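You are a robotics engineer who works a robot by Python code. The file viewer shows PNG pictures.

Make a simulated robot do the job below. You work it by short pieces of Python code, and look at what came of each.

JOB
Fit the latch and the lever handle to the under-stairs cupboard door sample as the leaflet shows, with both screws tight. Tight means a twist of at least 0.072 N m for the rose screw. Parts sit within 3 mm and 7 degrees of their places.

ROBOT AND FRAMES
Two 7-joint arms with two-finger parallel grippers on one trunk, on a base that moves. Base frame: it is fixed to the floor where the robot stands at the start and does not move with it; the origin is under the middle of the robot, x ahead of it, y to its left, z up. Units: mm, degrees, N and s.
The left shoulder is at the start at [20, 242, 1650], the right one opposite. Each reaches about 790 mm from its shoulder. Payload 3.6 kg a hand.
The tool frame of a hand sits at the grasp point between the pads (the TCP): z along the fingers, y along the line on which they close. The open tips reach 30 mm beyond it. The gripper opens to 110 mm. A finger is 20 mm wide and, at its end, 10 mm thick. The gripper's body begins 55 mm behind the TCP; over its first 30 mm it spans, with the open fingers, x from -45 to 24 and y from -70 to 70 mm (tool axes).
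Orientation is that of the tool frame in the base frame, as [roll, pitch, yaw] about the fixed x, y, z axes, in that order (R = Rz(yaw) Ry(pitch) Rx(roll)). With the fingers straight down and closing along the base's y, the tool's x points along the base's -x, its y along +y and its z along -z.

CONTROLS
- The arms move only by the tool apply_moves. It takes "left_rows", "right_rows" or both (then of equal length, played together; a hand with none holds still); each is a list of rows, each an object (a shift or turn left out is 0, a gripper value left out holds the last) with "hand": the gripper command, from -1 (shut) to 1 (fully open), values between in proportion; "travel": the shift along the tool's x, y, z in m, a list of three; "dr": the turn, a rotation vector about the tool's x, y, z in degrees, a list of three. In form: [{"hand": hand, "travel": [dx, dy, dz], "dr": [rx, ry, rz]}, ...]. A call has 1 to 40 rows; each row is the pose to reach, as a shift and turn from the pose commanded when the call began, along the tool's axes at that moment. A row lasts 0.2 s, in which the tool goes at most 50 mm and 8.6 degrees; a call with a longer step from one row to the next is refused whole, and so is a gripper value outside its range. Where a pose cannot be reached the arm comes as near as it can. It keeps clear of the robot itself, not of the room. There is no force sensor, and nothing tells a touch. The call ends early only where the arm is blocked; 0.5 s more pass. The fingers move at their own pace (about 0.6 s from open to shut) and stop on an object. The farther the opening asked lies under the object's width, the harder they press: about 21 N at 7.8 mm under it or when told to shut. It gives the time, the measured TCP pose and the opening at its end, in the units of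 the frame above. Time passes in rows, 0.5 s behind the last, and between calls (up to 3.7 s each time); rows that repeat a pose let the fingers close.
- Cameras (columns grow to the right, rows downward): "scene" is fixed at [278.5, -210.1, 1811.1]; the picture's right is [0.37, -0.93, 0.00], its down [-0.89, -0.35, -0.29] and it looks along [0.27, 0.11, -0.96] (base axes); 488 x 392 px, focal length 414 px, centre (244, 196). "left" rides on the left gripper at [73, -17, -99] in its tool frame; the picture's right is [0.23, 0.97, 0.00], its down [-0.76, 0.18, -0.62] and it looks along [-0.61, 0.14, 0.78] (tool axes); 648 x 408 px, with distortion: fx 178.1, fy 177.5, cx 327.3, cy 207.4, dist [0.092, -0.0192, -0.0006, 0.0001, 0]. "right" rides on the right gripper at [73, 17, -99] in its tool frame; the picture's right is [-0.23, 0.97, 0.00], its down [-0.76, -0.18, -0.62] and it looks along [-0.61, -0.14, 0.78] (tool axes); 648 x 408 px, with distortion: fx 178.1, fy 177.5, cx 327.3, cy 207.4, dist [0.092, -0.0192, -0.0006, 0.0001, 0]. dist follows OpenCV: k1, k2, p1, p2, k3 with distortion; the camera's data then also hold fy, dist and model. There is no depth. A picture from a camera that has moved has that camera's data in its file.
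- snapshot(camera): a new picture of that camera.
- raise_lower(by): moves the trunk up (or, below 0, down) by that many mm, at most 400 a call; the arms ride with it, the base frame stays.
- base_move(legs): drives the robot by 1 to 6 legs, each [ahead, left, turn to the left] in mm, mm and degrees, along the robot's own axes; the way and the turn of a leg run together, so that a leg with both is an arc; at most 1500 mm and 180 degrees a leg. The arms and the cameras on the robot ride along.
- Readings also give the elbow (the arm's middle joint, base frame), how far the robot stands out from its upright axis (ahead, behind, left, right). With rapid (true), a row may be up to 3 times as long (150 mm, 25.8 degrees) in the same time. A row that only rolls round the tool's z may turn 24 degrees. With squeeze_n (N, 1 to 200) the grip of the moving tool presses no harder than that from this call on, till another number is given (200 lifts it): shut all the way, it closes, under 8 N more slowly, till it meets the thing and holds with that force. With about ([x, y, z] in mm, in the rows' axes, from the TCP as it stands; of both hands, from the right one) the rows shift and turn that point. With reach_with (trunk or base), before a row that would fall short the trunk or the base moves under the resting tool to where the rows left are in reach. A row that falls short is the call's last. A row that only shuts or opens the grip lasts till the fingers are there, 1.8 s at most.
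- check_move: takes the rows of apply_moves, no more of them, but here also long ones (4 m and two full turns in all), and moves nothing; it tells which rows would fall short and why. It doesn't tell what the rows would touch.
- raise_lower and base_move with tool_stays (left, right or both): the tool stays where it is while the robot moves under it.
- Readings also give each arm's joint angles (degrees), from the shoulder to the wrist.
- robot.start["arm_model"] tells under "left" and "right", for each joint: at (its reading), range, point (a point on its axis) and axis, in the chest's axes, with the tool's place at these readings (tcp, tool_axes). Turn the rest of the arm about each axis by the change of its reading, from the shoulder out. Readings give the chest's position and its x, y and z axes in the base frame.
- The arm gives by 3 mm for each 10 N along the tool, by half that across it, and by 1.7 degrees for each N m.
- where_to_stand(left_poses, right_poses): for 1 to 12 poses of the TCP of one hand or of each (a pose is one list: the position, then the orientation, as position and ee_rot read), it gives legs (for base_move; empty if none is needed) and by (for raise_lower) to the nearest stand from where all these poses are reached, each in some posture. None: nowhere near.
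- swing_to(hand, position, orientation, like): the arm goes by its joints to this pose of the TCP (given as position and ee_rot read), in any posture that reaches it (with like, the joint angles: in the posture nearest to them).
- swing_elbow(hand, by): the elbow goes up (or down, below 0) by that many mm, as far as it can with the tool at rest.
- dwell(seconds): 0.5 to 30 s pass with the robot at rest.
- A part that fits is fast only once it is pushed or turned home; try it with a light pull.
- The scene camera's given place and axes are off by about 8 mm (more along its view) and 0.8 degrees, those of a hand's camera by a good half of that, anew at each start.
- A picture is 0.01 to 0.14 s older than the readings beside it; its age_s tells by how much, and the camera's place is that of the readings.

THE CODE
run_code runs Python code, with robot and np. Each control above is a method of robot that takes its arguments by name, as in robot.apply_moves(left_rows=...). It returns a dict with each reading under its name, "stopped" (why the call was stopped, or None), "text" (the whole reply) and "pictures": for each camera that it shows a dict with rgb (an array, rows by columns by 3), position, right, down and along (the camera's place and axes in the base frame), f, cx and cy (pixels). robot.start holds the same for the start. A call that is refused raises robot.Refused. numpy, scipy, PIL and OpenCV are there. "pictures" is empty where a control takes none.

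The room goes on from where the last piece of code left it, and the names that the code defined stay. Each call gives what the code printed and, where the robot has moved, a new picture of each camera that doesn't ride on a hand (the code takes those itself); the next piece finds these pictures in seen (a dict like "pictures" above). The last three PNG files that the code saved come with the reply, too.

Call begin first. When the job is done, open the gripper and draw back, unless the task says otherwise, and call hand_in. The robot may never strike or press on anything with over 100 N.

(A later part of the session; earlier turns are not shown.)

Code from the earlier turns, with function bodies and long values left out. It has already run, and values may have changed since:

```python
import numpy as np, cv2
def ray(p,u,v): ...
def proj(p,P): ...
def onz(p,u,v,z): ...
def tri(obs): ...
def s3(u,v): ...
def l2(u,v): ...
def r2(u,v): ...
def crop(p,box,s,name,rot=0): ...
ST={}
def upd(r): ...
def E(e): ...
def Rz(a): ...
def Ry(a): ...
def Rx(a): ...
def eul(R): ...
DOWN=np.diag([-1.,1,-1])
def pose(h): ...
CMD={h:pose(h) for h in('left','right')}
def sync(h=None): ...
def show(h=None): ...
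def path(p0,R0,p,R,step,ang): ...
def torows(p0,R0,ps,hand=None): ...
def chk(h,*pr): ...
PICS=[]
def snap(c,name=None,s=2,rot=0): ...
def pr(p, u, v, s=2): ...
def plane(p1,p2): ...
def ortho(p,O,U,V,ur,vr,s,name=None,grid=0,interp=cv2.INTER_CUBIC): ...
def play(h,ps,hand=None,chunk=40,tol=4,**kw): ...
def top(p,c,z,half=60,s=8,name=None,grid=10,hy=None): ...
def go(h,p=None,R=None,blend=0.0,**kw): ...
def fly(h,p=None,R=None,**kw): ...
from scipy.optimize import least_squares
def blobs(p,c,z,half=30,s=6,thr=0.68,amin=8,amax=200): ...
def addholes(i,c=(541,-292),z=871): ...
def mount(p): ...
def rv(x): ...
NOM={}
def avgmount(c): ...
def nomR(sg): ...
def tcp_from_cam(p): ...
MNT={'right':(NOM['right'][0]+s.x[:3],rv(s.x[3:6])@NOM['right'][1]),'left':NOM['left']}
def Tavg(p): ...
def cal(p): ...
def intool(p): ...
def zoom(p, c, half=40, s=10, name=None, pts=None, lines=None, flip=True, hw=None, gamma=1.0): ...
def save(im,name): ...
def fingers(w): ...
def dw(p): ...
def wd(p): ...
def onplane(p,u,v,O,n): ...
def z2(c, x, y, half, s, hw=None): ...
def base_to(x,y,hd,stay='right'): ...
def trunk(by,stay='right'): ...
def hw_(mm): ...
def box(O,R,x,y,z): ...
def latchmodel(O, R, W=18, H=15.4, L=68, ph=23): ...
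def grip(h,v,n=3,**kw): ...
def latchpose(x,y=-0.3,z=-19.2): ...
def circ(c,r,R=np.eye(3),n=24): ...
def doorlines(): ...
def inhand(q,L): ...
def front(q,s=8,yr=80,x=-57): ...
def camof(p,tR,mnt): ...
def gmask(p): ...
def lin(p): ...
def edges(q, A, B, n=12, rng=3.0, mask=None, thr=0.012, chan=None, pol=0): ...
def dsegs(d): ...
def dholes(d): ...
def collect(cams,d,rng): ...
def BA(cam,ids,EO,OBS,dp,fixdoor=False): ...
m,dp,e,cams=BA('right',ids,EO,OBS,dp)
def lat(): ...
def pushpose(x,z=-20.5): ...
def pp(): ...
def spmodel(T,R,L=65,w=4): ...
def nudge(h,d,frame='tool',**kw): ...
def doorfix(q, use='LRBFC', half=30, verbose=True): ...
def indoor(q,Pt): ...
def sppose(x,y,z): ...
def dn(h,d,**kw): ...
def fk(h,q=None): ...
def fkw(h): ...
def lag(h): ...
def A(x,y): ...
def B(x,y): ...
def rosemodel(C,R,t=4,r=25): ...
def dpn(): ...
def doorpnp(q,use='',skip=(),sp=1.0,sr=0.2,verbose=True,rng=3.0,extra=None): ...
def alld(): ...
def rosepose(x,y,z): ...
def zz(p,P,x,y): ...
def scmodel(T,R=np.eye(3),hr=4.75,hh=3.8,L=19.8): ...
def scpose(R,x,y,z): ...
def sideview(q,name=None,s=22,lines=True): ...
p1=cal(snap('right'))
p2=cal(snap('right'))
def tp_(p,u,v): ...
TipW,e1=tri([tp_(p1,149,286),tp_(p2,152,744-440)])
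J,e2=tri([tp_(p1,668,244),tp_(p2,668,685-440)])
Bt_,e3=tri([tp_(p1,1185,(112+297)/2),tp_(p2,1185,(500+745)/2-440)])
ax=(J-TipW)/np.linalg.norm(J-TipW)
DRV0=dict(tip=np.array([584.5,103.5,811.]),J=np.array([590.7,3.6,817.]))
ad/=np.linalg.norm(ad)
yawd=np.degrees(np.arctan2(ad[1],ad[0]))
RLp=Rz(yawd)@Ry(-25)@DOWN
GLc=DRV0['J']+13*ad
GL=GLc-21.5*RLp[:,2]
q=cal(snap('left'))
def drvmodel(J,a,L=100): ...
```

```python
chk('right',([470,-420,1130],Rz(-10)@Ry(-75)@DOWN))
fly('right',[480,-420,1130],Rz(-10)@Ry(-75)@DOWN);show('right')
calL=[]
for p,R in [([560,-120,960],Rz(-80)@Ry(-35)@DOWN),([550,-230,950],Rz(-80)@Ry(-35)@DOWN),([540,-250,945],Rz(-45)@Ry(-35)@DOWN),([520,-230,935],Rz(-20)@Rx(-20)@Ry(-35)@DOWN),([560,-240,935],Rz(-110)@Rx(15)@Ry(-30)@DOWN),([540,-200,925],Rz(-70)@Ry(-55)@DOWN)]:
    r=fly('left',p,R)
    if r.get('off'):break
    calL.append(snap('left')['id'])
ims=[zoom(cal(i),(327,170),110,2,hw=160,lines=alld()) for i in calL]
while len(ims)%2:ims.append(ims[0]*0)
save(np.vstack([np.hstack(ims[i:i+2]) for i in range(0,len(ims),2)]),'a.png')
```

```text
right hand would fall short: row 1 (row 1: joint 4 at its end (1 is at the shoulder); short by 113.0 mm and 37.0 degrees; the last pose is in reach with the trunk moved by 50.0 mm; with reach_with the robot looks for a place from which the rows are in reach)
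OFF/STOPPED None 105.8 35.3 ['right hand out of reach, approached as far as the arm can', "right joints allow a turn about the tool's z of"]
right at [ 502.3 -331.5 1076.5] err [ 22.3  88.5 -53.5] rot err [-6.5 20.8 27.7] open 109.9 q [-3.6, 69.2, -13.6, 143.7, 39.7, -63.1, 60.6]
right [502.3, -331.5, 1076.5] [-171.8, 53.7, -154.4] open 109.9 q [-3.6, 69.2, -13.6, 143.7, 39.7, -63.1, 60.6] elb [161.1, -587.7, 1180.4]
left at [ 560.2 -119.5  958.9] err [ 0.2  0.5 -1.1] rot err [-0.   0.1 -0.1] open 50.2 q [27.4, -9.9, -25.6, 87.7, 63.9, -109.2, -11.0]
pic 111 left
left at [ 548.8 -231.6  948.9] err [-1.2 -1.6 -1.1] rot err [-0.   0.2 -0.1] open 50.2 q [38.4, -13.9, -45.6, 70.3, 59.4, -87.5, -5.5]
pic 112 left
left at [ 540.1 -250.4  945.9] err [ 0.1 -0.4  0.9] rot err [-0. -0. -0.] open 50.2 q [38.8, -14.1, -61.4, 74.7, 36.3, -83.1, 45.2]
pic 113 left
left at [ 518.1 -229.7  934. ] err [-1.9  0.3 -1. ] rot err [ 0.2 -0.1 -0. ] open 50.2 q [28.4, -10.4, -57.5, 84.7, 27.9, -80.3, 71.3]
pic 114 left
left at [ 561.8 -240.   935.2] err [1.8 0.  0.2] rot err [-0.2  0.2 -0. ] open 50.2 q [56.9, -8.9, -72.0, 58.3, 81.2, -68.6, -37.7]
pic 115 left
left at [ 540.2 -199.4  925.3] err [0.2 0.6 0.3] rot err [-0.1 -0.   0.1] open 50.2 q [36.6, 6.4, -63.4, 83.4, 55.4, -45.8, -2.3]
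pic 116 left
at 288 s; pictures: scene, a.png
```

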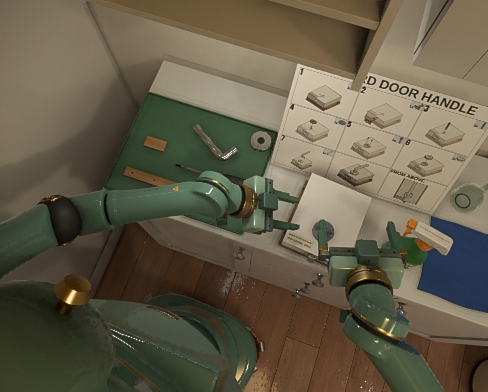

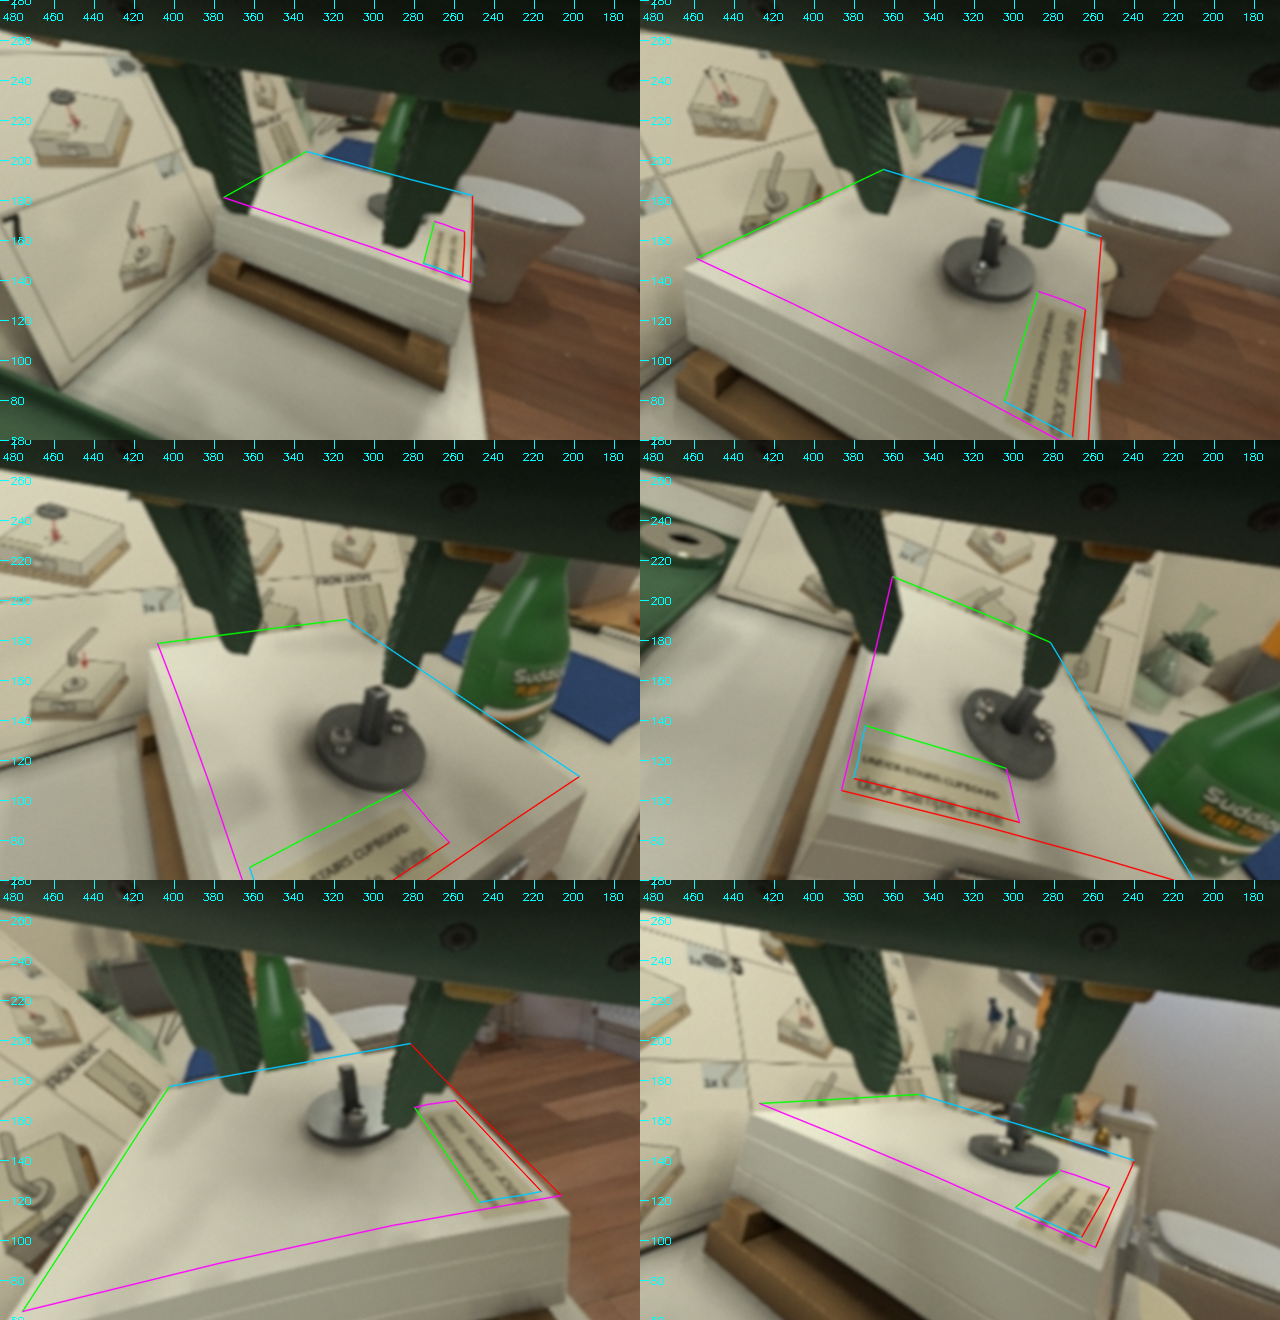

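```python
def reach(h,p,R):
    p0,R0=CMD[h];t=robot.check_move(**{h+'_rows':torows(p0,R0,[(np.array(p,float),R)])})['text']
    return 'every row is in reach' in t,t
def fly(h,p=None,R=None,**kw):
    ok,t=reach(h,CMD[h][0] if p is None else p,CMD[h][1] if R is None else R)
    if not ok:raise RuntimeError(t)
    r=go(h,p,R,blend=0.5,**kw)
    if r.get('off'):raise RuntimeError('move off')
    return r
def gmask(p):
    im=cv2.GaussianBlur(p['rgb'],(0,0),0.7).astype(float)
    m=(im[...,1]>=im[...,0]*(0.99 if p['cam']=='right' else 1.08))|(im.mean(2)<35)
    return cv2.dilate(m.astype(np.uint8),np.ones((7,7) if p['cam']=='right' else (9,9),np.uint8))>0
f_,b_,w_=dp[4:7]
man=[(113,(149,650-440),[b_,w_,0]),(113,(586,787-440),[f_,-w_,0]),(115,(570,1210-880),[f_,w_,0]),(115,(20,1321-880),[b_,w_,0]),(115,(412,1048-880),[f_,-w_,0]),(112,(685-640,269),[b_,w_,0]),(112,(1104-640,244),[f_,-w_,0]),(114,(826-640,812-440),[f_,w_,0]),(116,(752-640,1114-880),[b_,w_,0]),(116,(1098-640,1264-880),[f_,w_,0]),(111,(470,291),[f_,w_,0])]
def f(x):
    m=(NOM['left'][0]+x[:3],rv(x[3:])@NOM['left'][1])
    return np.concatenate([proj(camof(PICS[i],Tavg(PICS[i]),m),dw(P))[0]-z2((327,170),*uv,110,2,160) for i,uv,P in man])
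s=least_squares(f,np.zeros(6),loss='soft_l1');print(s.x.round(2),s.fun.round(1))
MNT['left']=(NOM['left'][0]+s.x[:3],rv(s.x[3:])@NOM['left'][1])
EOl=collect({i:cal(i) for i in calL},dpn(),3.0);print({i:len(v) for i,v in EOl.items()})
m,_,e,cams=BA('left',calL,EOl,[],dpn(),fixdoor=True)
EOl=collect(cams,dpn(),2.0)
m,_,e,cams=BA('left',calL,EOl,[],dpn(),fixdoor=True);print(e.round(2));MNT['left']=m
q=cal(110)
zoom(q,(327,150),90,5,'a.png',hw=110,gamma=.7,lines=drvmodel(DRV0['J'],ad)+inhand(q,fingers(50)));
```

```text
[-4.34 -1.36  2.2  -0.5  -0.28  0.03] [-1.8 -0.1 -0.2 -0.7  1.4  0.5  7.7 -6.3  1.   0.1 -0.7  0.   0.5  1.1
 -2.7  1.9 -0.5  1.2  0.3 -1.  -1.4  0.2]
{111: 53, 112: 56, 113: 65, 114: 60, 115: 46, 116: 47}
rms 0.99 mount [-5.84 -0.14  4.   -0.01 -0.19  0.14] sd [0.25 0.32 0.27 0.07 0.05 0.06]
door [ 543.65 -293.55  869.65   -2.26  -56.84  122.46   74.72   39.45  -52.08
  -29.55    7.95   71.73   16.93] [0.05 0.05 0.05 0.05 0.04 0.05 0.04 0.05 0.04 0.04 0.05 0.04 0.05]
rms 0.64 mount [-5.89 -0.26  3.96 -0.04 -0.17  0.14] sd [0.25 0.32 0.27 0.06 0.05 0.06]
door [ 543.65 -293.56  869.65   -2.26  -56.85  122.46   74.73   39.46  -52.08
  -29.53    7.95   71.72   16.93] [0.05 0.05 0.05 0.05 0.04 0.05 0.04 0.05 0.04 0.04 0.05 0.04 0.05]
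[[-0.76 -0.48  0.31 -0.03  0.11 -0.03]
 [ 0.37  0.91 -0.33  0.06 -0.06  0.02]
 [-0.04  0.04 -0.2  -0.    0.01 -0.01]
 [ 0.09  0.11  0.07 -0.07 -0.05  0.08]
 [-0.34 -0.64 -0.11  0.06 -0.03 -0.01]
 [ 0.25  0.29  0.08  0.01 -0.09  0.03]]
at 288 s; pictures: a.png
```

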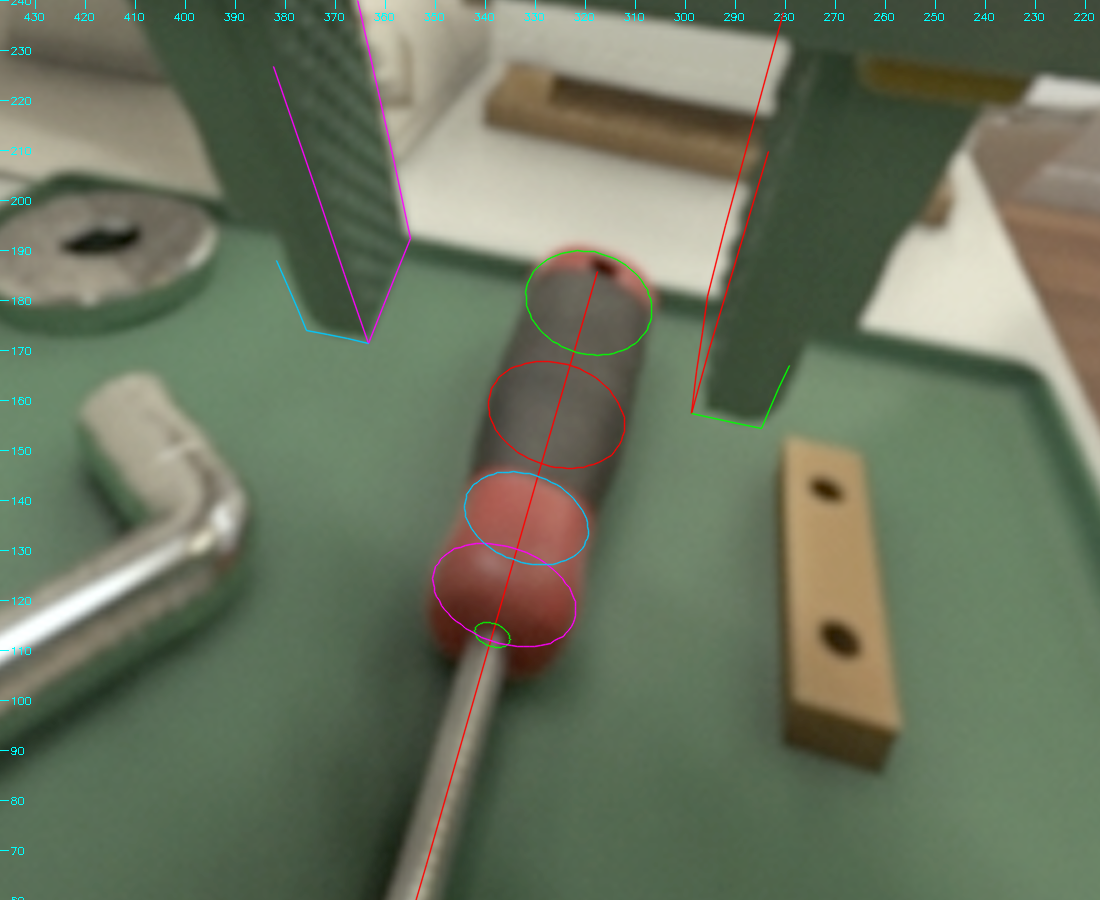

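```python
fly('left',[560,-120,960],Rz(-80)@Ry(-35)@DOWN)
fly('left',GL+[0,0,70],RLp)
GLc=DRV0['J']+12*ad;GL=GLc-22*RLp[:,2]
fly('left',GL+[0,0,28],RLp,step=14)
q=cal(snap('left'))
zoom(q,(327,150),90,5,'a.png',hw=110,gamma=.7,lines=drvmodel(DRV0['J'],ad));
```

```text
left at [ 558.6 -119.2  960.9] err [-1.4  0.8  0.9] rot err [-0.1 -0.1  0.3] open 50.2 q [51.9, 14.2, -66.8, 88.3, 80.5, -74.9, 2.4]
left at [ 5.918e+02 -3.000e-01  9.070e+02] err [ 0.9 -0.  -0.1] rot err [ 0.  -0.3  0.1] open 50.2 q [52.5, 23.4, -66.4, 79.9, 91.1, -80.0, -17.5]
left at [ 5.925e+02 -5.000e-01  8.666e+02] err [ 1.6 -1.4  1.1] rot err [ 0.1 -0.1 -0. ] open 50.2 q [49.5, 20.8, -66.3, 72.9, 88.3, -75.3, -24.3]
pic 117 left
at 292 s; pictures: scene, a.png
```

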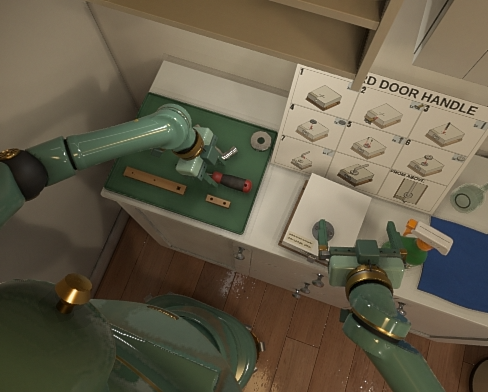

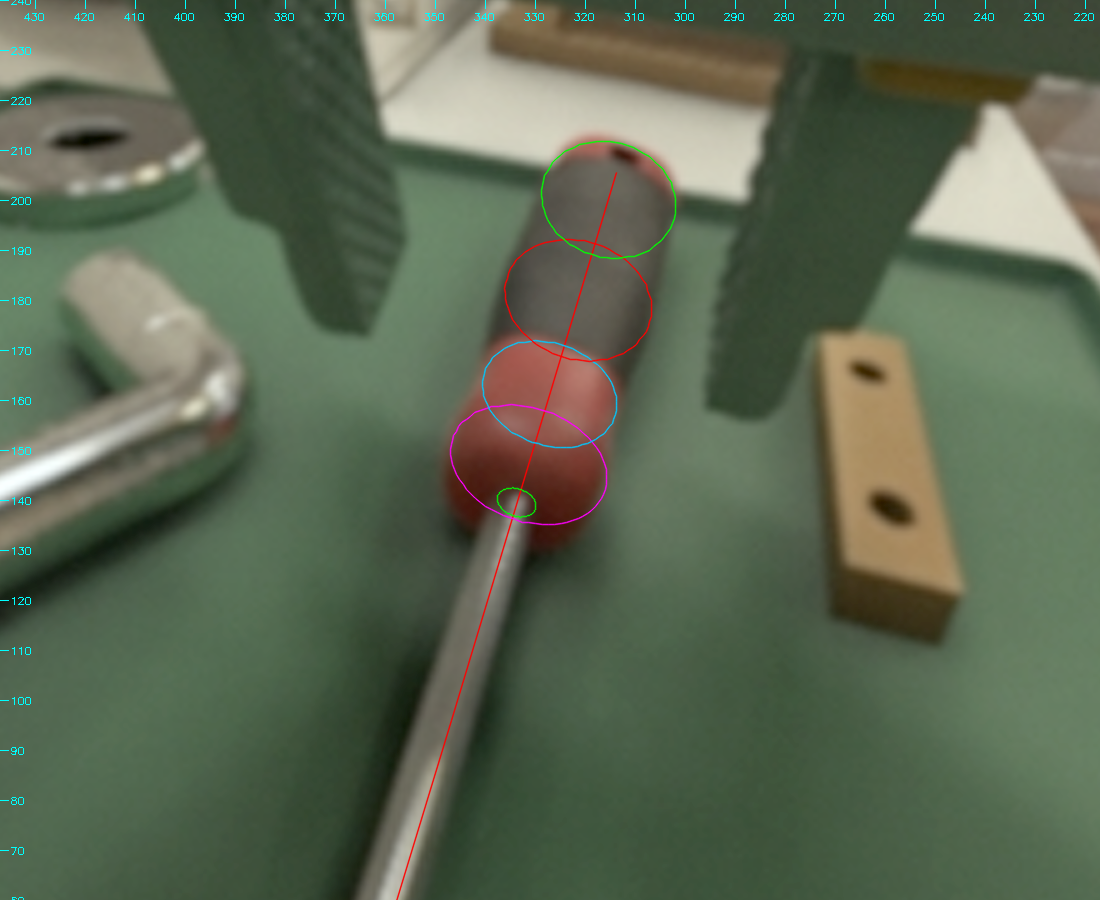

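```python
go('left',GL+[-1,0.5,-0.5],step=7)
q0=cal(snap('left'));t,R=q0['tcp'];JL=R.T@(DRV0['J']-t);aL=R.T@ad;print(JL,aL)
GL_cmd=(CMD['left'][0].copy(),CMD['left'][1].copy())
grip('left',-1,n=4)
nudge('left',[0,0,12],'w',step=4)
nudge('left',[0,0,50],'w',step=15);show('left')
q1=snap('left')
save(np.hstack([zoom(intool(q['id']),(335,130),110,4,hw=70,gamma=.7,lines=drvmodel(JL,aL)) for q in(q0,q1)]),'a.png')
```

```text
left at [590.5   1.9 838.9] err [0.6 0.5 1.9] rot err [ 0.1 -0.2  0. ] open 50.2 q [47.5, 19.0, -66.2, 68.1, 86.6, -71.8, -29.0]
pic 118 left
[10.47702628  0.75843267 18.92865216] [-0.92699397  0.00204901  0.37507063]
opening 26.5
left at [590.    1.8 850.4] err [0.1 0.4 1.4] rot err [ 0.2 -0.1  0.1] open 26.5 q [48.2, 20.0, -66.2, 70.6, 87.2, -73.4, -26.6]
left at [589.8   1.6 899.2] err [-0.1  0.2  0.2] rot err [ 0.2 -0.1 -0. ] open 26.5 q [51.6, 23.3, -66.2, 79.4, 90.4, -79.6, -18.3]
left [589.8, 1.6, 899.2] [179.9, 24.8, 93.6] open 26.5 q [51.6, 23.3, -66.2, 79.4, 90.4, -79.6, -18.3] elb [378.7, 281.8, 1108.6]
pic 119 left
at 296 s; pictures: scene, a.png
```

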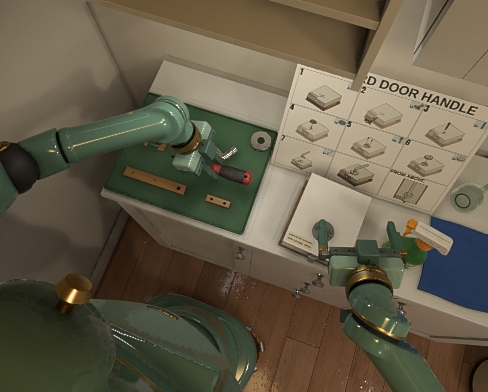

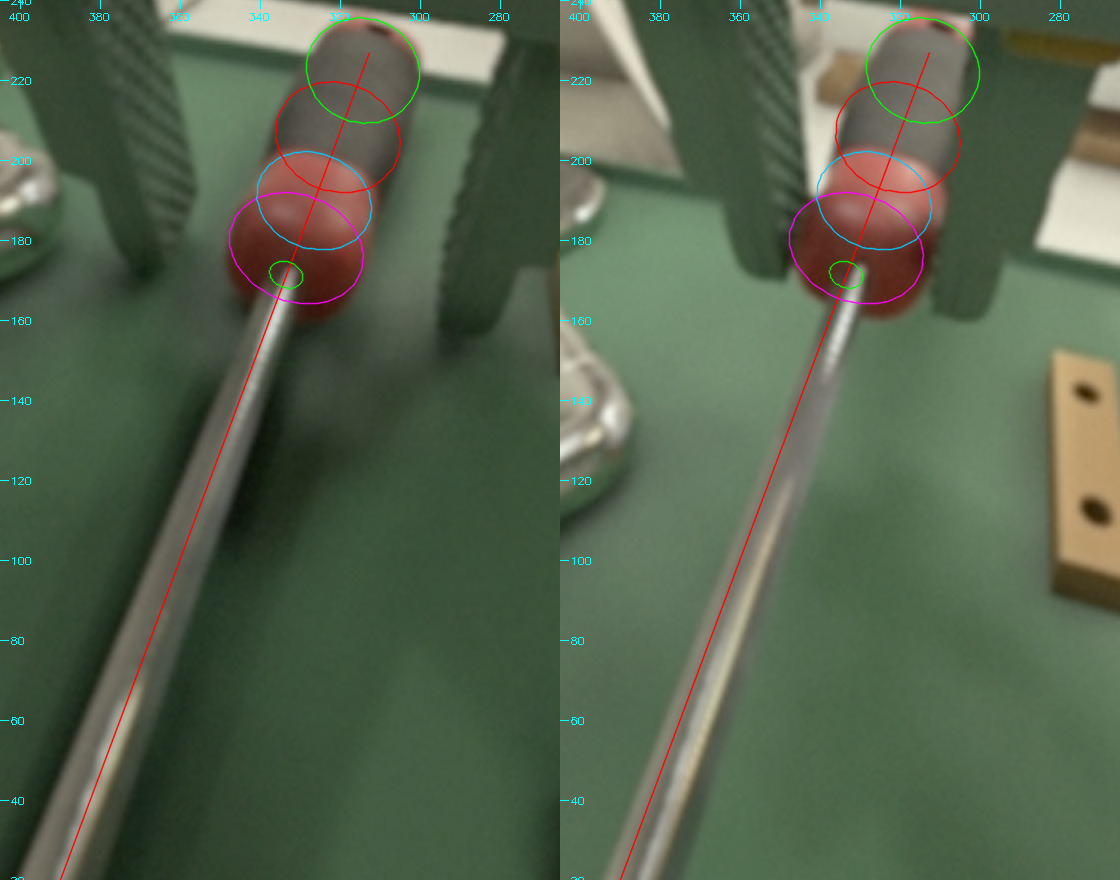

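```python
def elbow(h,by):
    r=upd(robot.swing_elbow(hand=h,by=by));show(h);print(r['stopped'],ST['stands out']);sync(h)
elbow('left',-80)
JL=np.array([10.5,-0.6,18.9])
RLh=Rx(-32)@Rz(-90)@Ry(-25)@DOWN
print('axis',RLh@aL)
JH=np.array([535,-40,985.])
pL=JH-RLh@JL
fly('left',(CMD['left'][0]+pL)/2+[0,0,10],Rx(-16)@Rz(-89)@Ry(-25)@DOWN);show('left')
fly('left',pL,RLh);show('left');print(ST['stands out'])
aH=RLh@aL
RRh=Rz(90)@Ry(-55)@DOWN
print(RRh[:,2],-aH)
print(reach('right',JH+aH*190,RRh))
```

```text
left [590.1, 1.8, 899.3] [179.9, 24.8, 93.7] open 26.5 q [30.8, 2.1, -22.3, 79.4, 71.0, -112.5, -24.1] elb [315.4, 181.8, 1031.5]
None [539.0, 286.0, 304.0, 606.0]
axis [ 0.00204901 -0.8194378   0.57316446]
left at [562.4 -13.2 963.1] err [-0.5  0.8  1.4] rot err [ 0.1 -0.   0. ] open 26.5 q [26.5, 3.4, -16.8, 92.4, 88.2, -117.7, -20.7]
left [562.4, -13.2, 963.1] [-179.7, 40.9, 91.2] open 26.5 q [26.5, 3.4, -16.8, 92.4, 88.2, -117.7, -20.7] elb [296.9, 192.4, 1019.5]
left at [ 534.9  -30.3 1004.4] err [-0.7 -0.4  0.3] rot err [-0.1  0.1 -0.1] open 26.5 q [21.1, 2.4, -11.9, 99.6, 99.1, -114.5, -23.3]
left [534.9, -30.3, 1004.4] [-179.9, 57.1, 90.0] open 26.5 q [21.1, 2.4, -11.9, 99.6, 99.1, -114.5, -23.3] elb [270.9, 195.6, 1005.5]
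[485.0, 286.0, 302.0, 606.0]
[ 1.81888292e-16  8.19152044e-01 -5.73576436e-01] [-0.00204901  0.8194378  -0.57316446]
(True, 'every row is in reach')
at 300 s; pictures: scene
```

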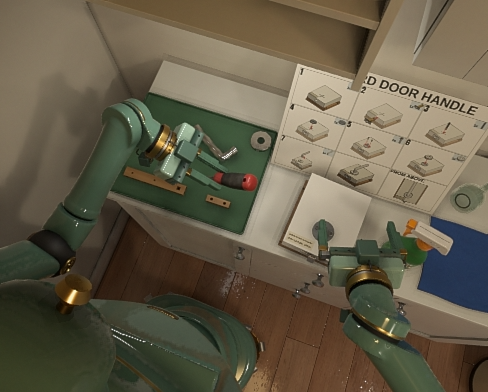

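```python
fly('right',[520,-230,1070],Rz(45)@Ry(-55)@DOWN);show('right')
fly('right',[500,-170,1060],Rz(55)@Ry(-55)@DOWN,hand=hw_(70));show('right')
p1=cal(snap('right'))
fly('right',JH+aH*160,RRh);show('right')
p2=cal(snap('right'))
pl=cal(snap('left'));JW=pl['tcp'][0]+pl['tcp'][1]@JL;aW=pl['tcp'][1]@aL
c1=proj(p1,JW+aW*30)[0];c2=proj(p2,JW+aW*30)[0]
zoom(p1,c1,60,9,'a.png',hw=70,gamma=.7,lines=drvmodel(JW,aW));zoom(p2,c2,60,9,'b.png',hw=50,gamma=.7,lines=drvmodel(JW,aW));
```

```text
right at [ 519.7 -229.  1071.6] err [-0.3  1.   1.6] rot err [-0.   0.1 -0.2] open 109.9 q [21.9, 59.2, -34.4, 134.1, 63.4, -55.2, 28.2]
right [519.7, -229.0, 1071.6] [179.9, 54.9, -135.3] open 109.9 q [21.9, 59.2, -34.4, 134.1, 63.4, -55.2, 28.2] elb [225.6, -557.2, 1140.5]
right at [ 500.4 -169.8 1059.5] err [ 0.4  0.2 -0.5] rot err [-0.1  0.  -0.1] open 69.8 q [26.4, 51.2, -42.0, 133.5, 65.0, -58.6, 22.3]
right [500.4, -169.8, 1059.5] [-179.9, 54.9, -125.0] open 69.8 q [26.4, 51.2, -42.0, 133.5, 65.0, -58.6, 22.3] elb [249.7, -530.9, 1109.9]
pic 120 right
right at [ 536.4 -171.5 1075.8] err [ 1.1 -0.4 -0.9] rot err [-0.1 -0.1  0.2] open 69.8 q [45.8, 46.5, -47.3, 107.1, 122.4, -74.7, -29.9]
right [536.4, -171.5, 1075.8] [-179.8, 54.9, -89.6] open 69.8 q [45.8, 46.5, -47.3, 107.1, 122.4, -74.7, -29.9] elb [318.6, -510.4, 1141.1]
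pic 121 right
pic 122 left
at 304 s; pictures: scene, a.png, b.png
```

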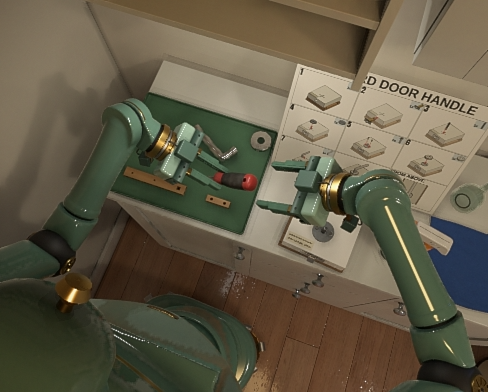

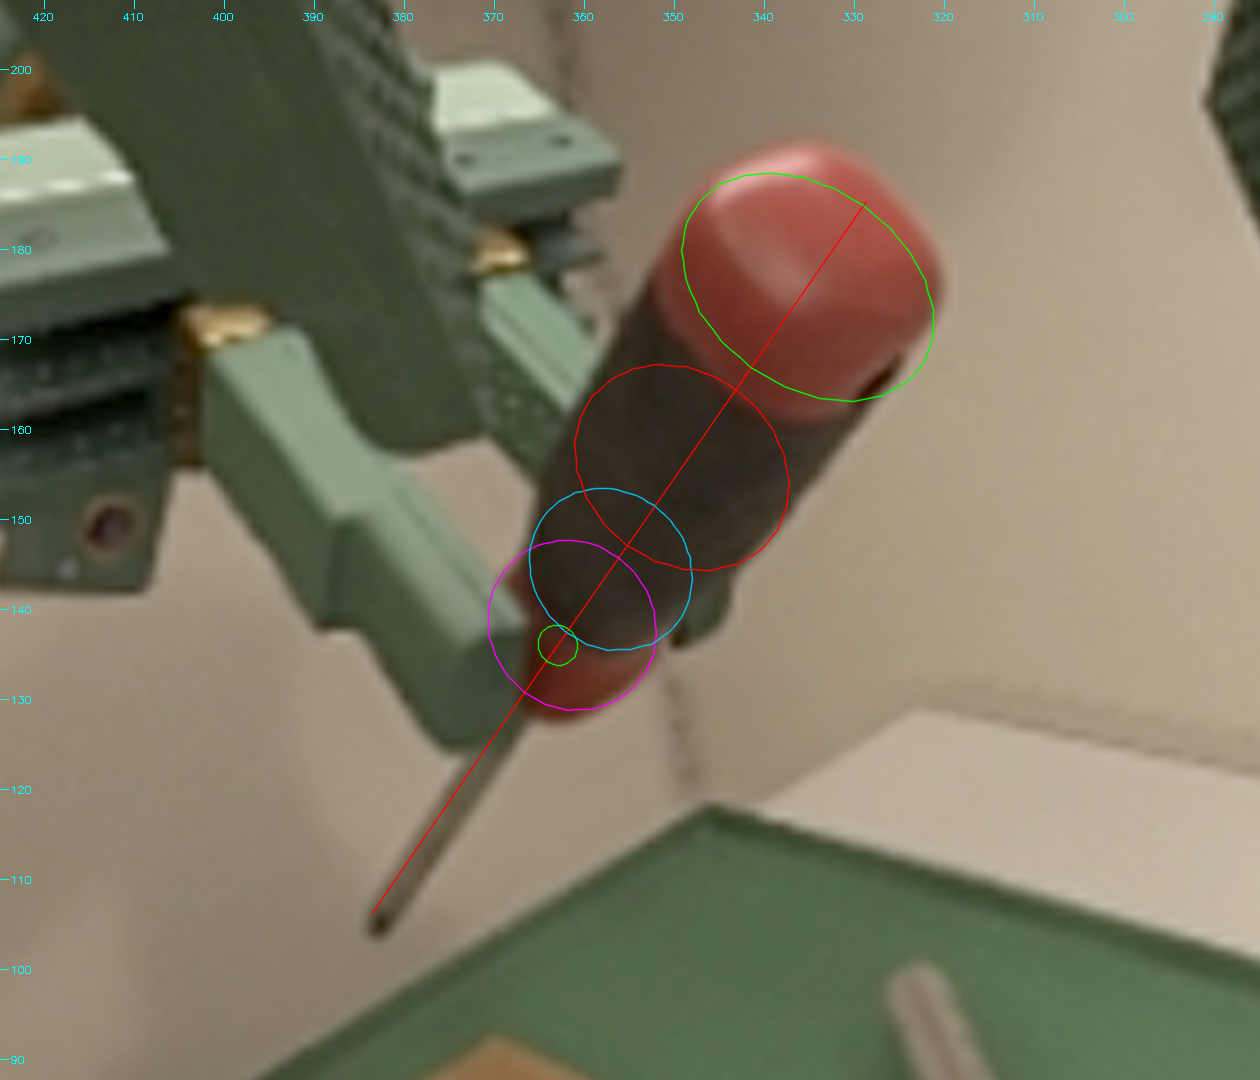

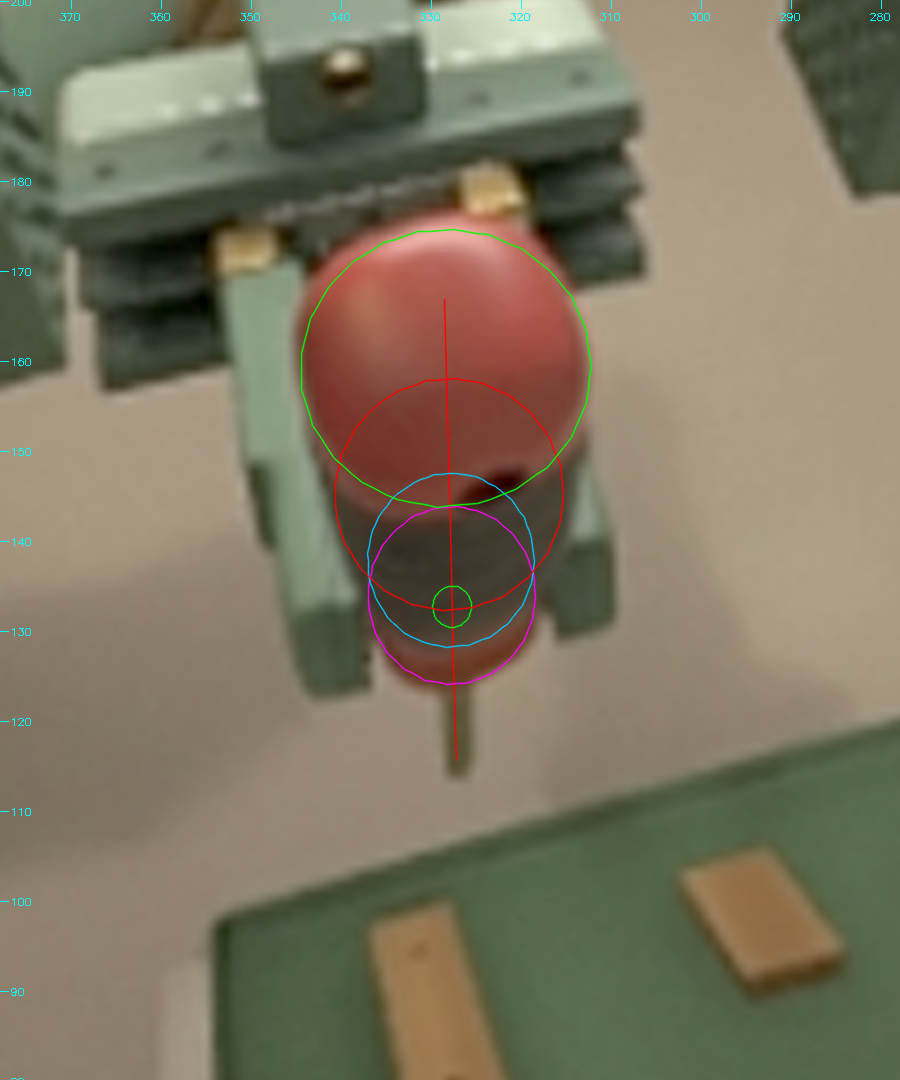

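```python
tipW,e1=tri([(p1,*z2(c1,374,937,60,9,70)),(p2,*z2(c2,458,776,60,9,50))]);print(tipW,e1,JW-100*aW)
aH=Rx(-1.0)@aW;J2=JW+20*aW-20*aH;print(aH,J2-100*aH)
def frame_z(z,yhint):
    z=np.array(z,float);z/=np.linalg.norm(z);y=np.array(yhint,float);y-=z*(y@z);y/=np.linalg.norm(y);return np.stack([np.cross(y,z),y,z],1)
RRh=frame_z(-aH,RRh[:,1])
fly('right',J2+aH*120,RRh,hand=hw_(55),step=12)
q=cal(snap('right'));i1=zoom(q,(327,165),70,6,hw=55,gamma=.7,lines=drvmodel(J2,aH)+inhand(q,[[[0,0,0],[0,0,220]]]))
go('right',J2+aH*66,step=9)
q=cal(snap('right'));i2=zoom(q,(327,175),70,6,hw=55,gamma=.7,lines=drvmodel(J2,aH)+inhand(q,[[[0,0,-40],[0,0,166]]]))
t,R=q['tcp'];print(R.T@(J2-t),R.T@aH)
save(np.hstack([i1,i2]),'a.png')
```

```text
[536.2  42.2 924. ] [np.float64(0.4), np.float64(0.4)] [536.18357145  42.0766106  927.59746943]
[-0.00222642 -0.80858704  0.58837237] [536.18357145  40.85916716 925.89330124]
right at [ 538.4 -137.4 1056. ] err [ 2.7 -0.4  0.7] rot err [-0.1  0.2 -0. ] open 54.8 q [45.9, 41.3, -50.4, 106.0, 115.2, -72.5, -27.0]
pic 123 right
right at [ 537.   -94.  1023.4] err [ 1.2 -0.6 -0.2] rot err [-0.1  0.2 -0. ] open 54.8 q [44.3, 34.3, -53.6, 102.4, 107.4, -69.2, -26.9]
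pic 124 right
[-1.05124482  0.7439724  66.55426131] [ 0.00200293  0.00170309 -0.99999654]
at 307 s; pictures: scene, a.png
```

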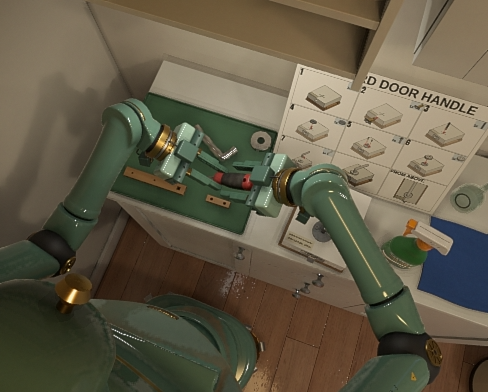

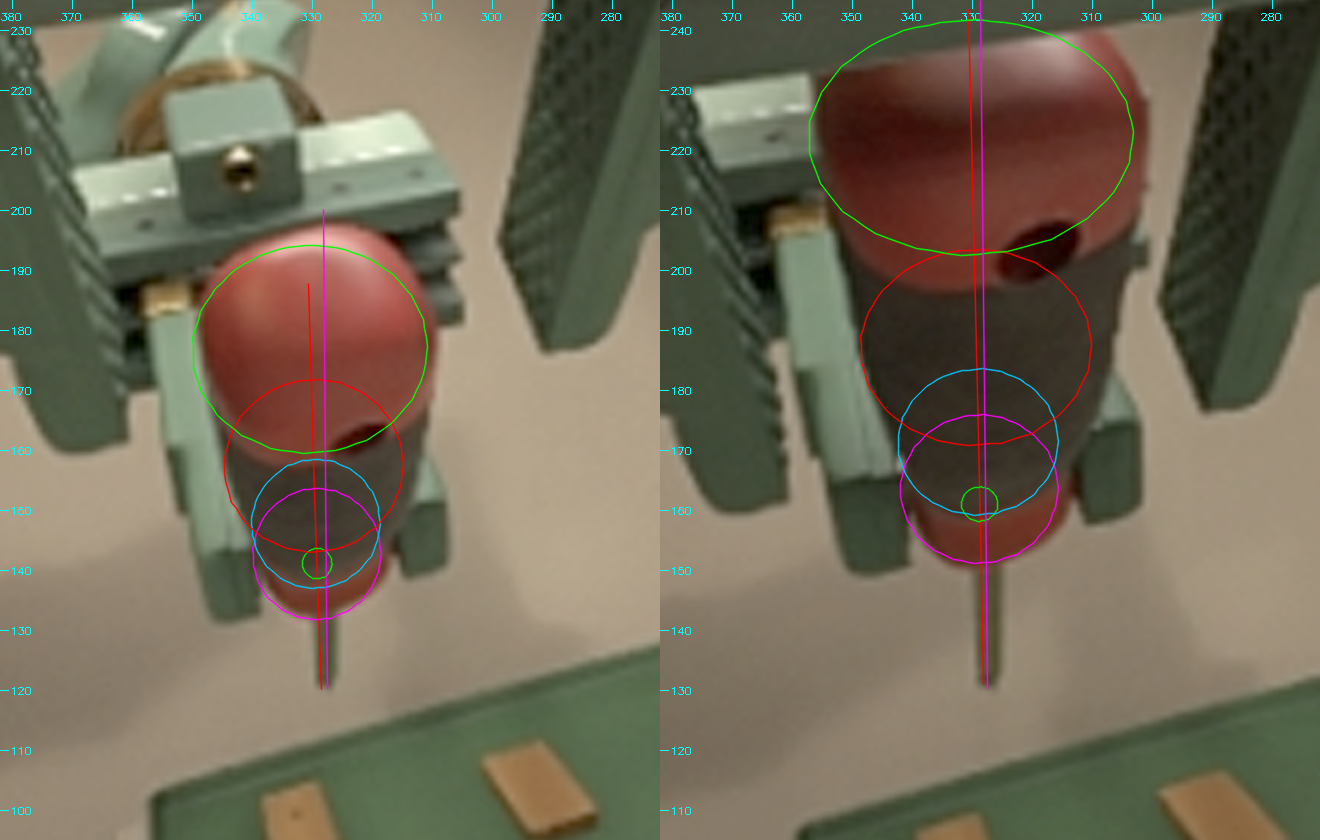

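```python
nudge('right',[-0.7,0,0])
grip('right',-1,n=4)
q1=snap('right')
HO=dict(L=(CMD['left'][0].copy(),CMD['left'][1].copy()),R=(CMD['right'][0].copy(),CMD['right'][1].copy()),Lm=pose('left'),Rm=pose('right'))
grip('left',hw_(70))
nudge('left',[-20,0,-70],step=15)
q2=snap('right');pl=cal(snap('left'))
JR=np.array([0,0,66.]);aR=np.array([0,0,-1.])
save(np.hstack([zoom(intool(q['id']),(327,175),70,6,hw=55,gamma=.7,lines=drvmodel(JR,aR)) for q in(q1,q2)]),'a.png')
zoom(pl,(327,130),125,4,'b.png',hw=130,gamma=.7,lines=inhand(cal(q2),drvmodel(JR,aR)));
```

```text
right at [ 537.4  -94.1 1023.9] err [ 1.6 -1.1 -0.2] rot err [-0.1  0.2 -0. ] open 54.8 q [44.4, 34.3, -53.5, 102.3, 107.4, -69.2, -26.8]
opening 33.0
pic 125 right
opening 69.7
left at [ 535.8   18.1 1059.7] err [0.2 0.2 0.7] rot err [-0.1  0.  -0.2] open 69.7 q [25.4, 11.9, -11.1, 106.0, 112.1, -118.2, -12.8]
pic 126 right
pic 127 left
at 311 s; pictures: scene, a.png, b.png
```

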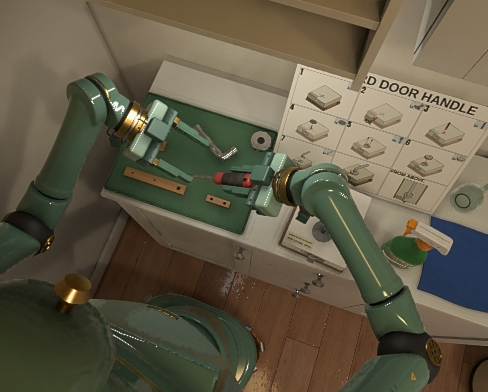

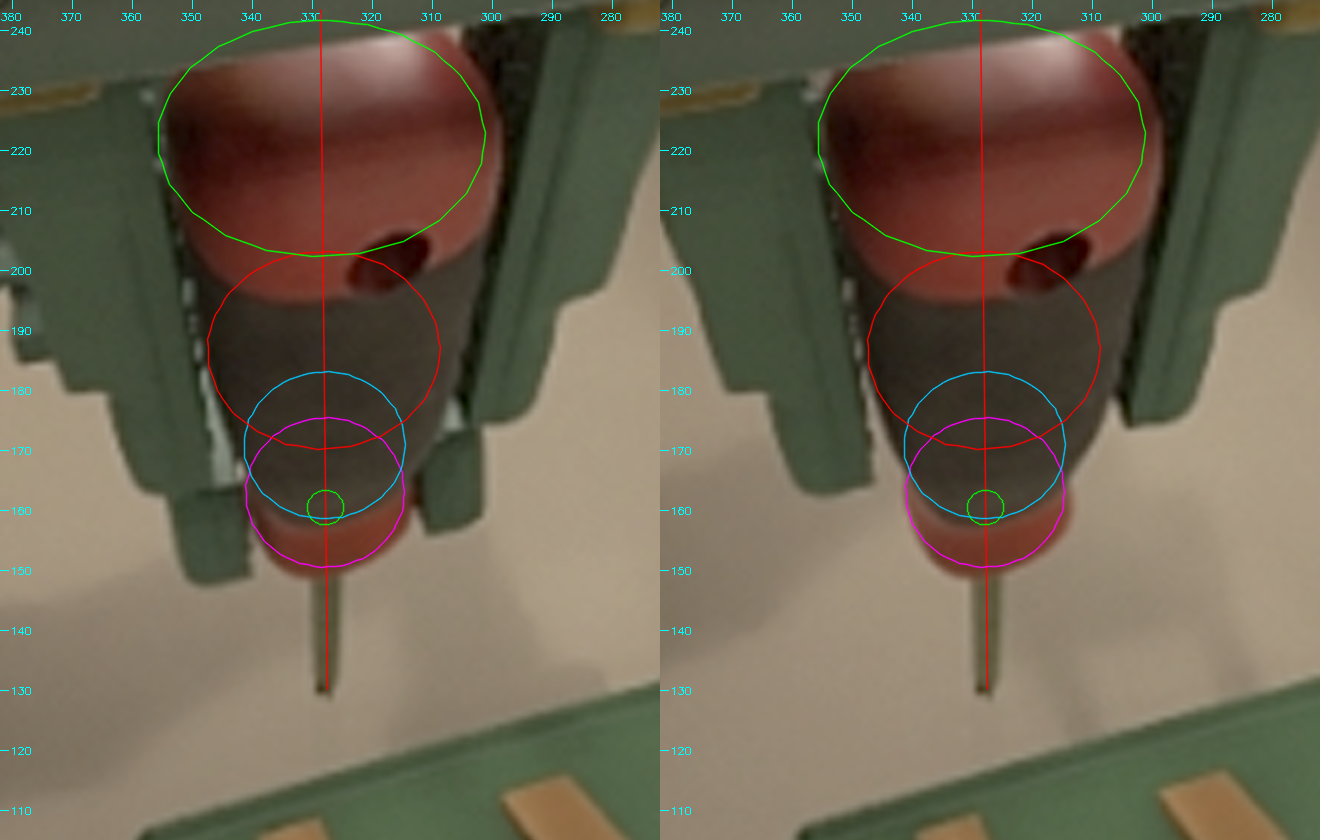

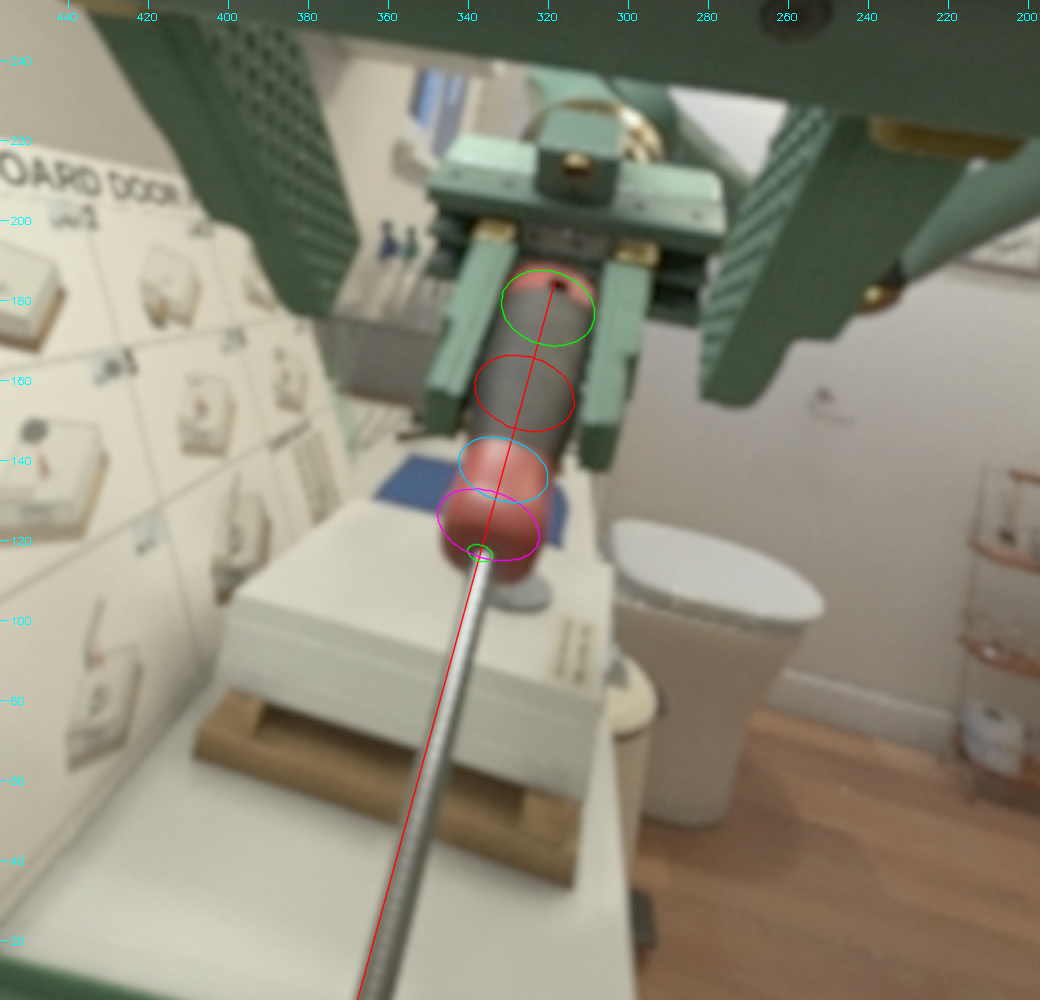

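```python
fly('left',[500,50,1130],Rz(-65)@Ry(-92)@DOWN,hand=1);show('left');print(ST['stands out'])
a=cal(snap('left','a.png',rot=180))
```

```text
left at [ 501.2   50.8 1129.5] err [ 1.2  0.8 -0.5] rot err [-0.1  0.2 -0.1] open 109.5 q [1.0, 8.5, 3.2, 126.5, 107.5, -77.6, -31.5]
left [501.2, 50.8, 1129.5] [-5.9, 88.0, -71.0] open 109.5 q [1.0, 8.5, 3.2, 126.5, 107.5, -77.6, -31.5] elb [166.9, 232.9, 987.3]
[489.0, 286.0, 341.0, 474.0]
pic 128 left
at 313 s; pictures: scene, a.png
```

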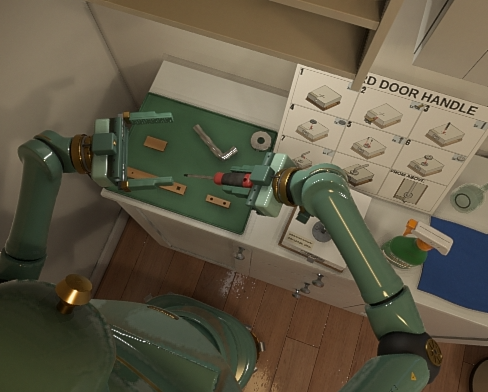

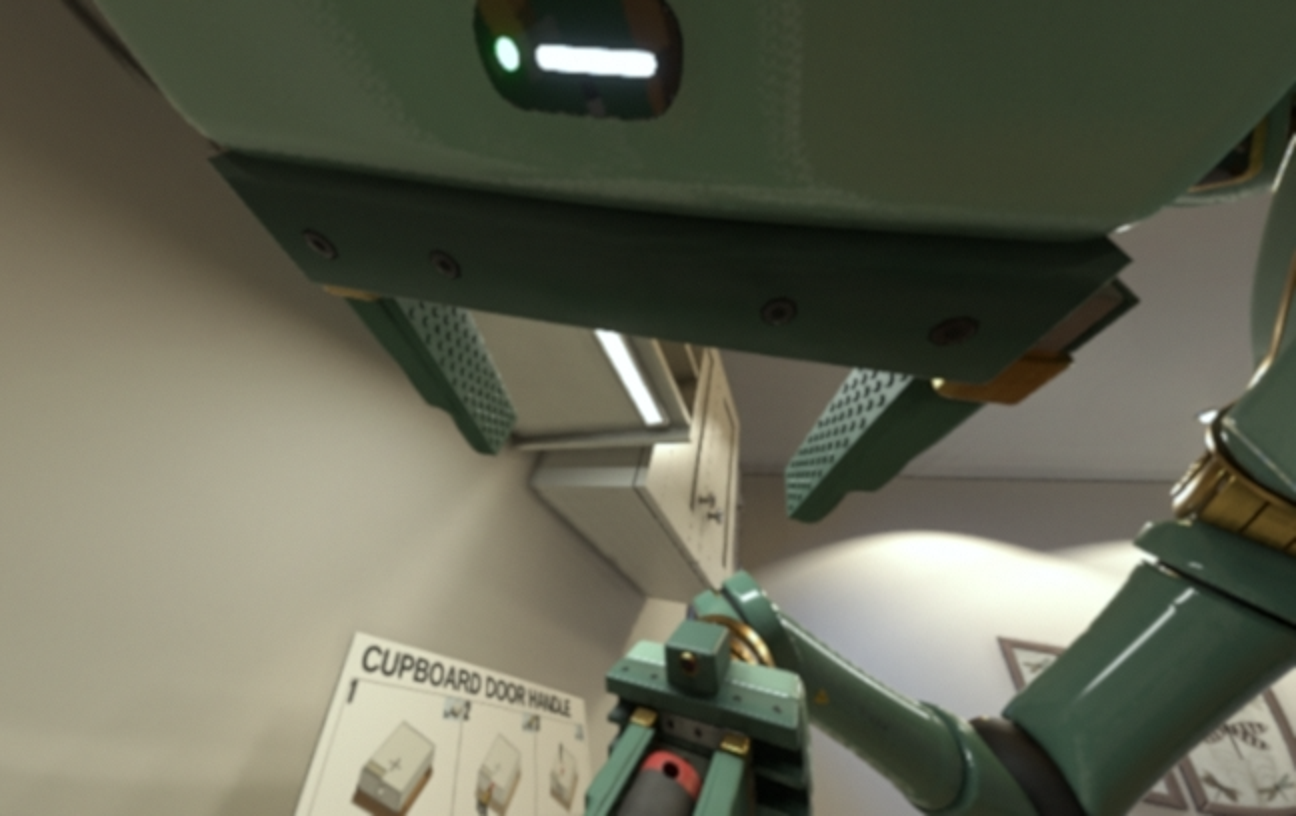

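```python
print('panel corner',tri([pr(a,691,440),s3(1076,277)]),tri([pr(a,689,428),s3(1056,268)]))
print('cupboard corner',tri([pr(a,637,487),s3(1238,193)]))
TipR=np.array([1.,0,166.])
Rside=Rz(-70)@Ry(-68)@DOWN
camL=dw([-40,140,32]);pside=camL-Rside@MNT['left'][0];print(pside,wd(pside),wd(pside+30*Rside[:,2]))
rp=[list(dw([0,y,z]))+list(eul(Rz(yw)@DOWN)) for y in(17,-17) for z in(175,205) for yw in(90,)]
print(robot.where_to_stand(left_poses=[list(pside)+list(eul(Rside))],right_poses=rp)['text'])
print(robot.where_to_stand(right_poses=rp)['text'])
```

```text
panel corner (array([ 604.8, -238.4, 1337.1]), [np.float64(5.8), np.float64(5.8)]) (array([ 602.6, -226.6, 1345.6]), [np.float64(8.6), np.float64(8.6)])
cupboard corner (array([ 703.6, -298.4, 1300.3]), [np.float64(7.4), np.float64(7.4)])
[ 564.05487931 -252.63733994  928.27246128] [18.81234045 41.67576424 58.62288257] [29.33120813 15.92588399 47.38468477]
legs: []
by: -200.0
legs: []
by: 0.0
at 313 s; pictures: scene
```

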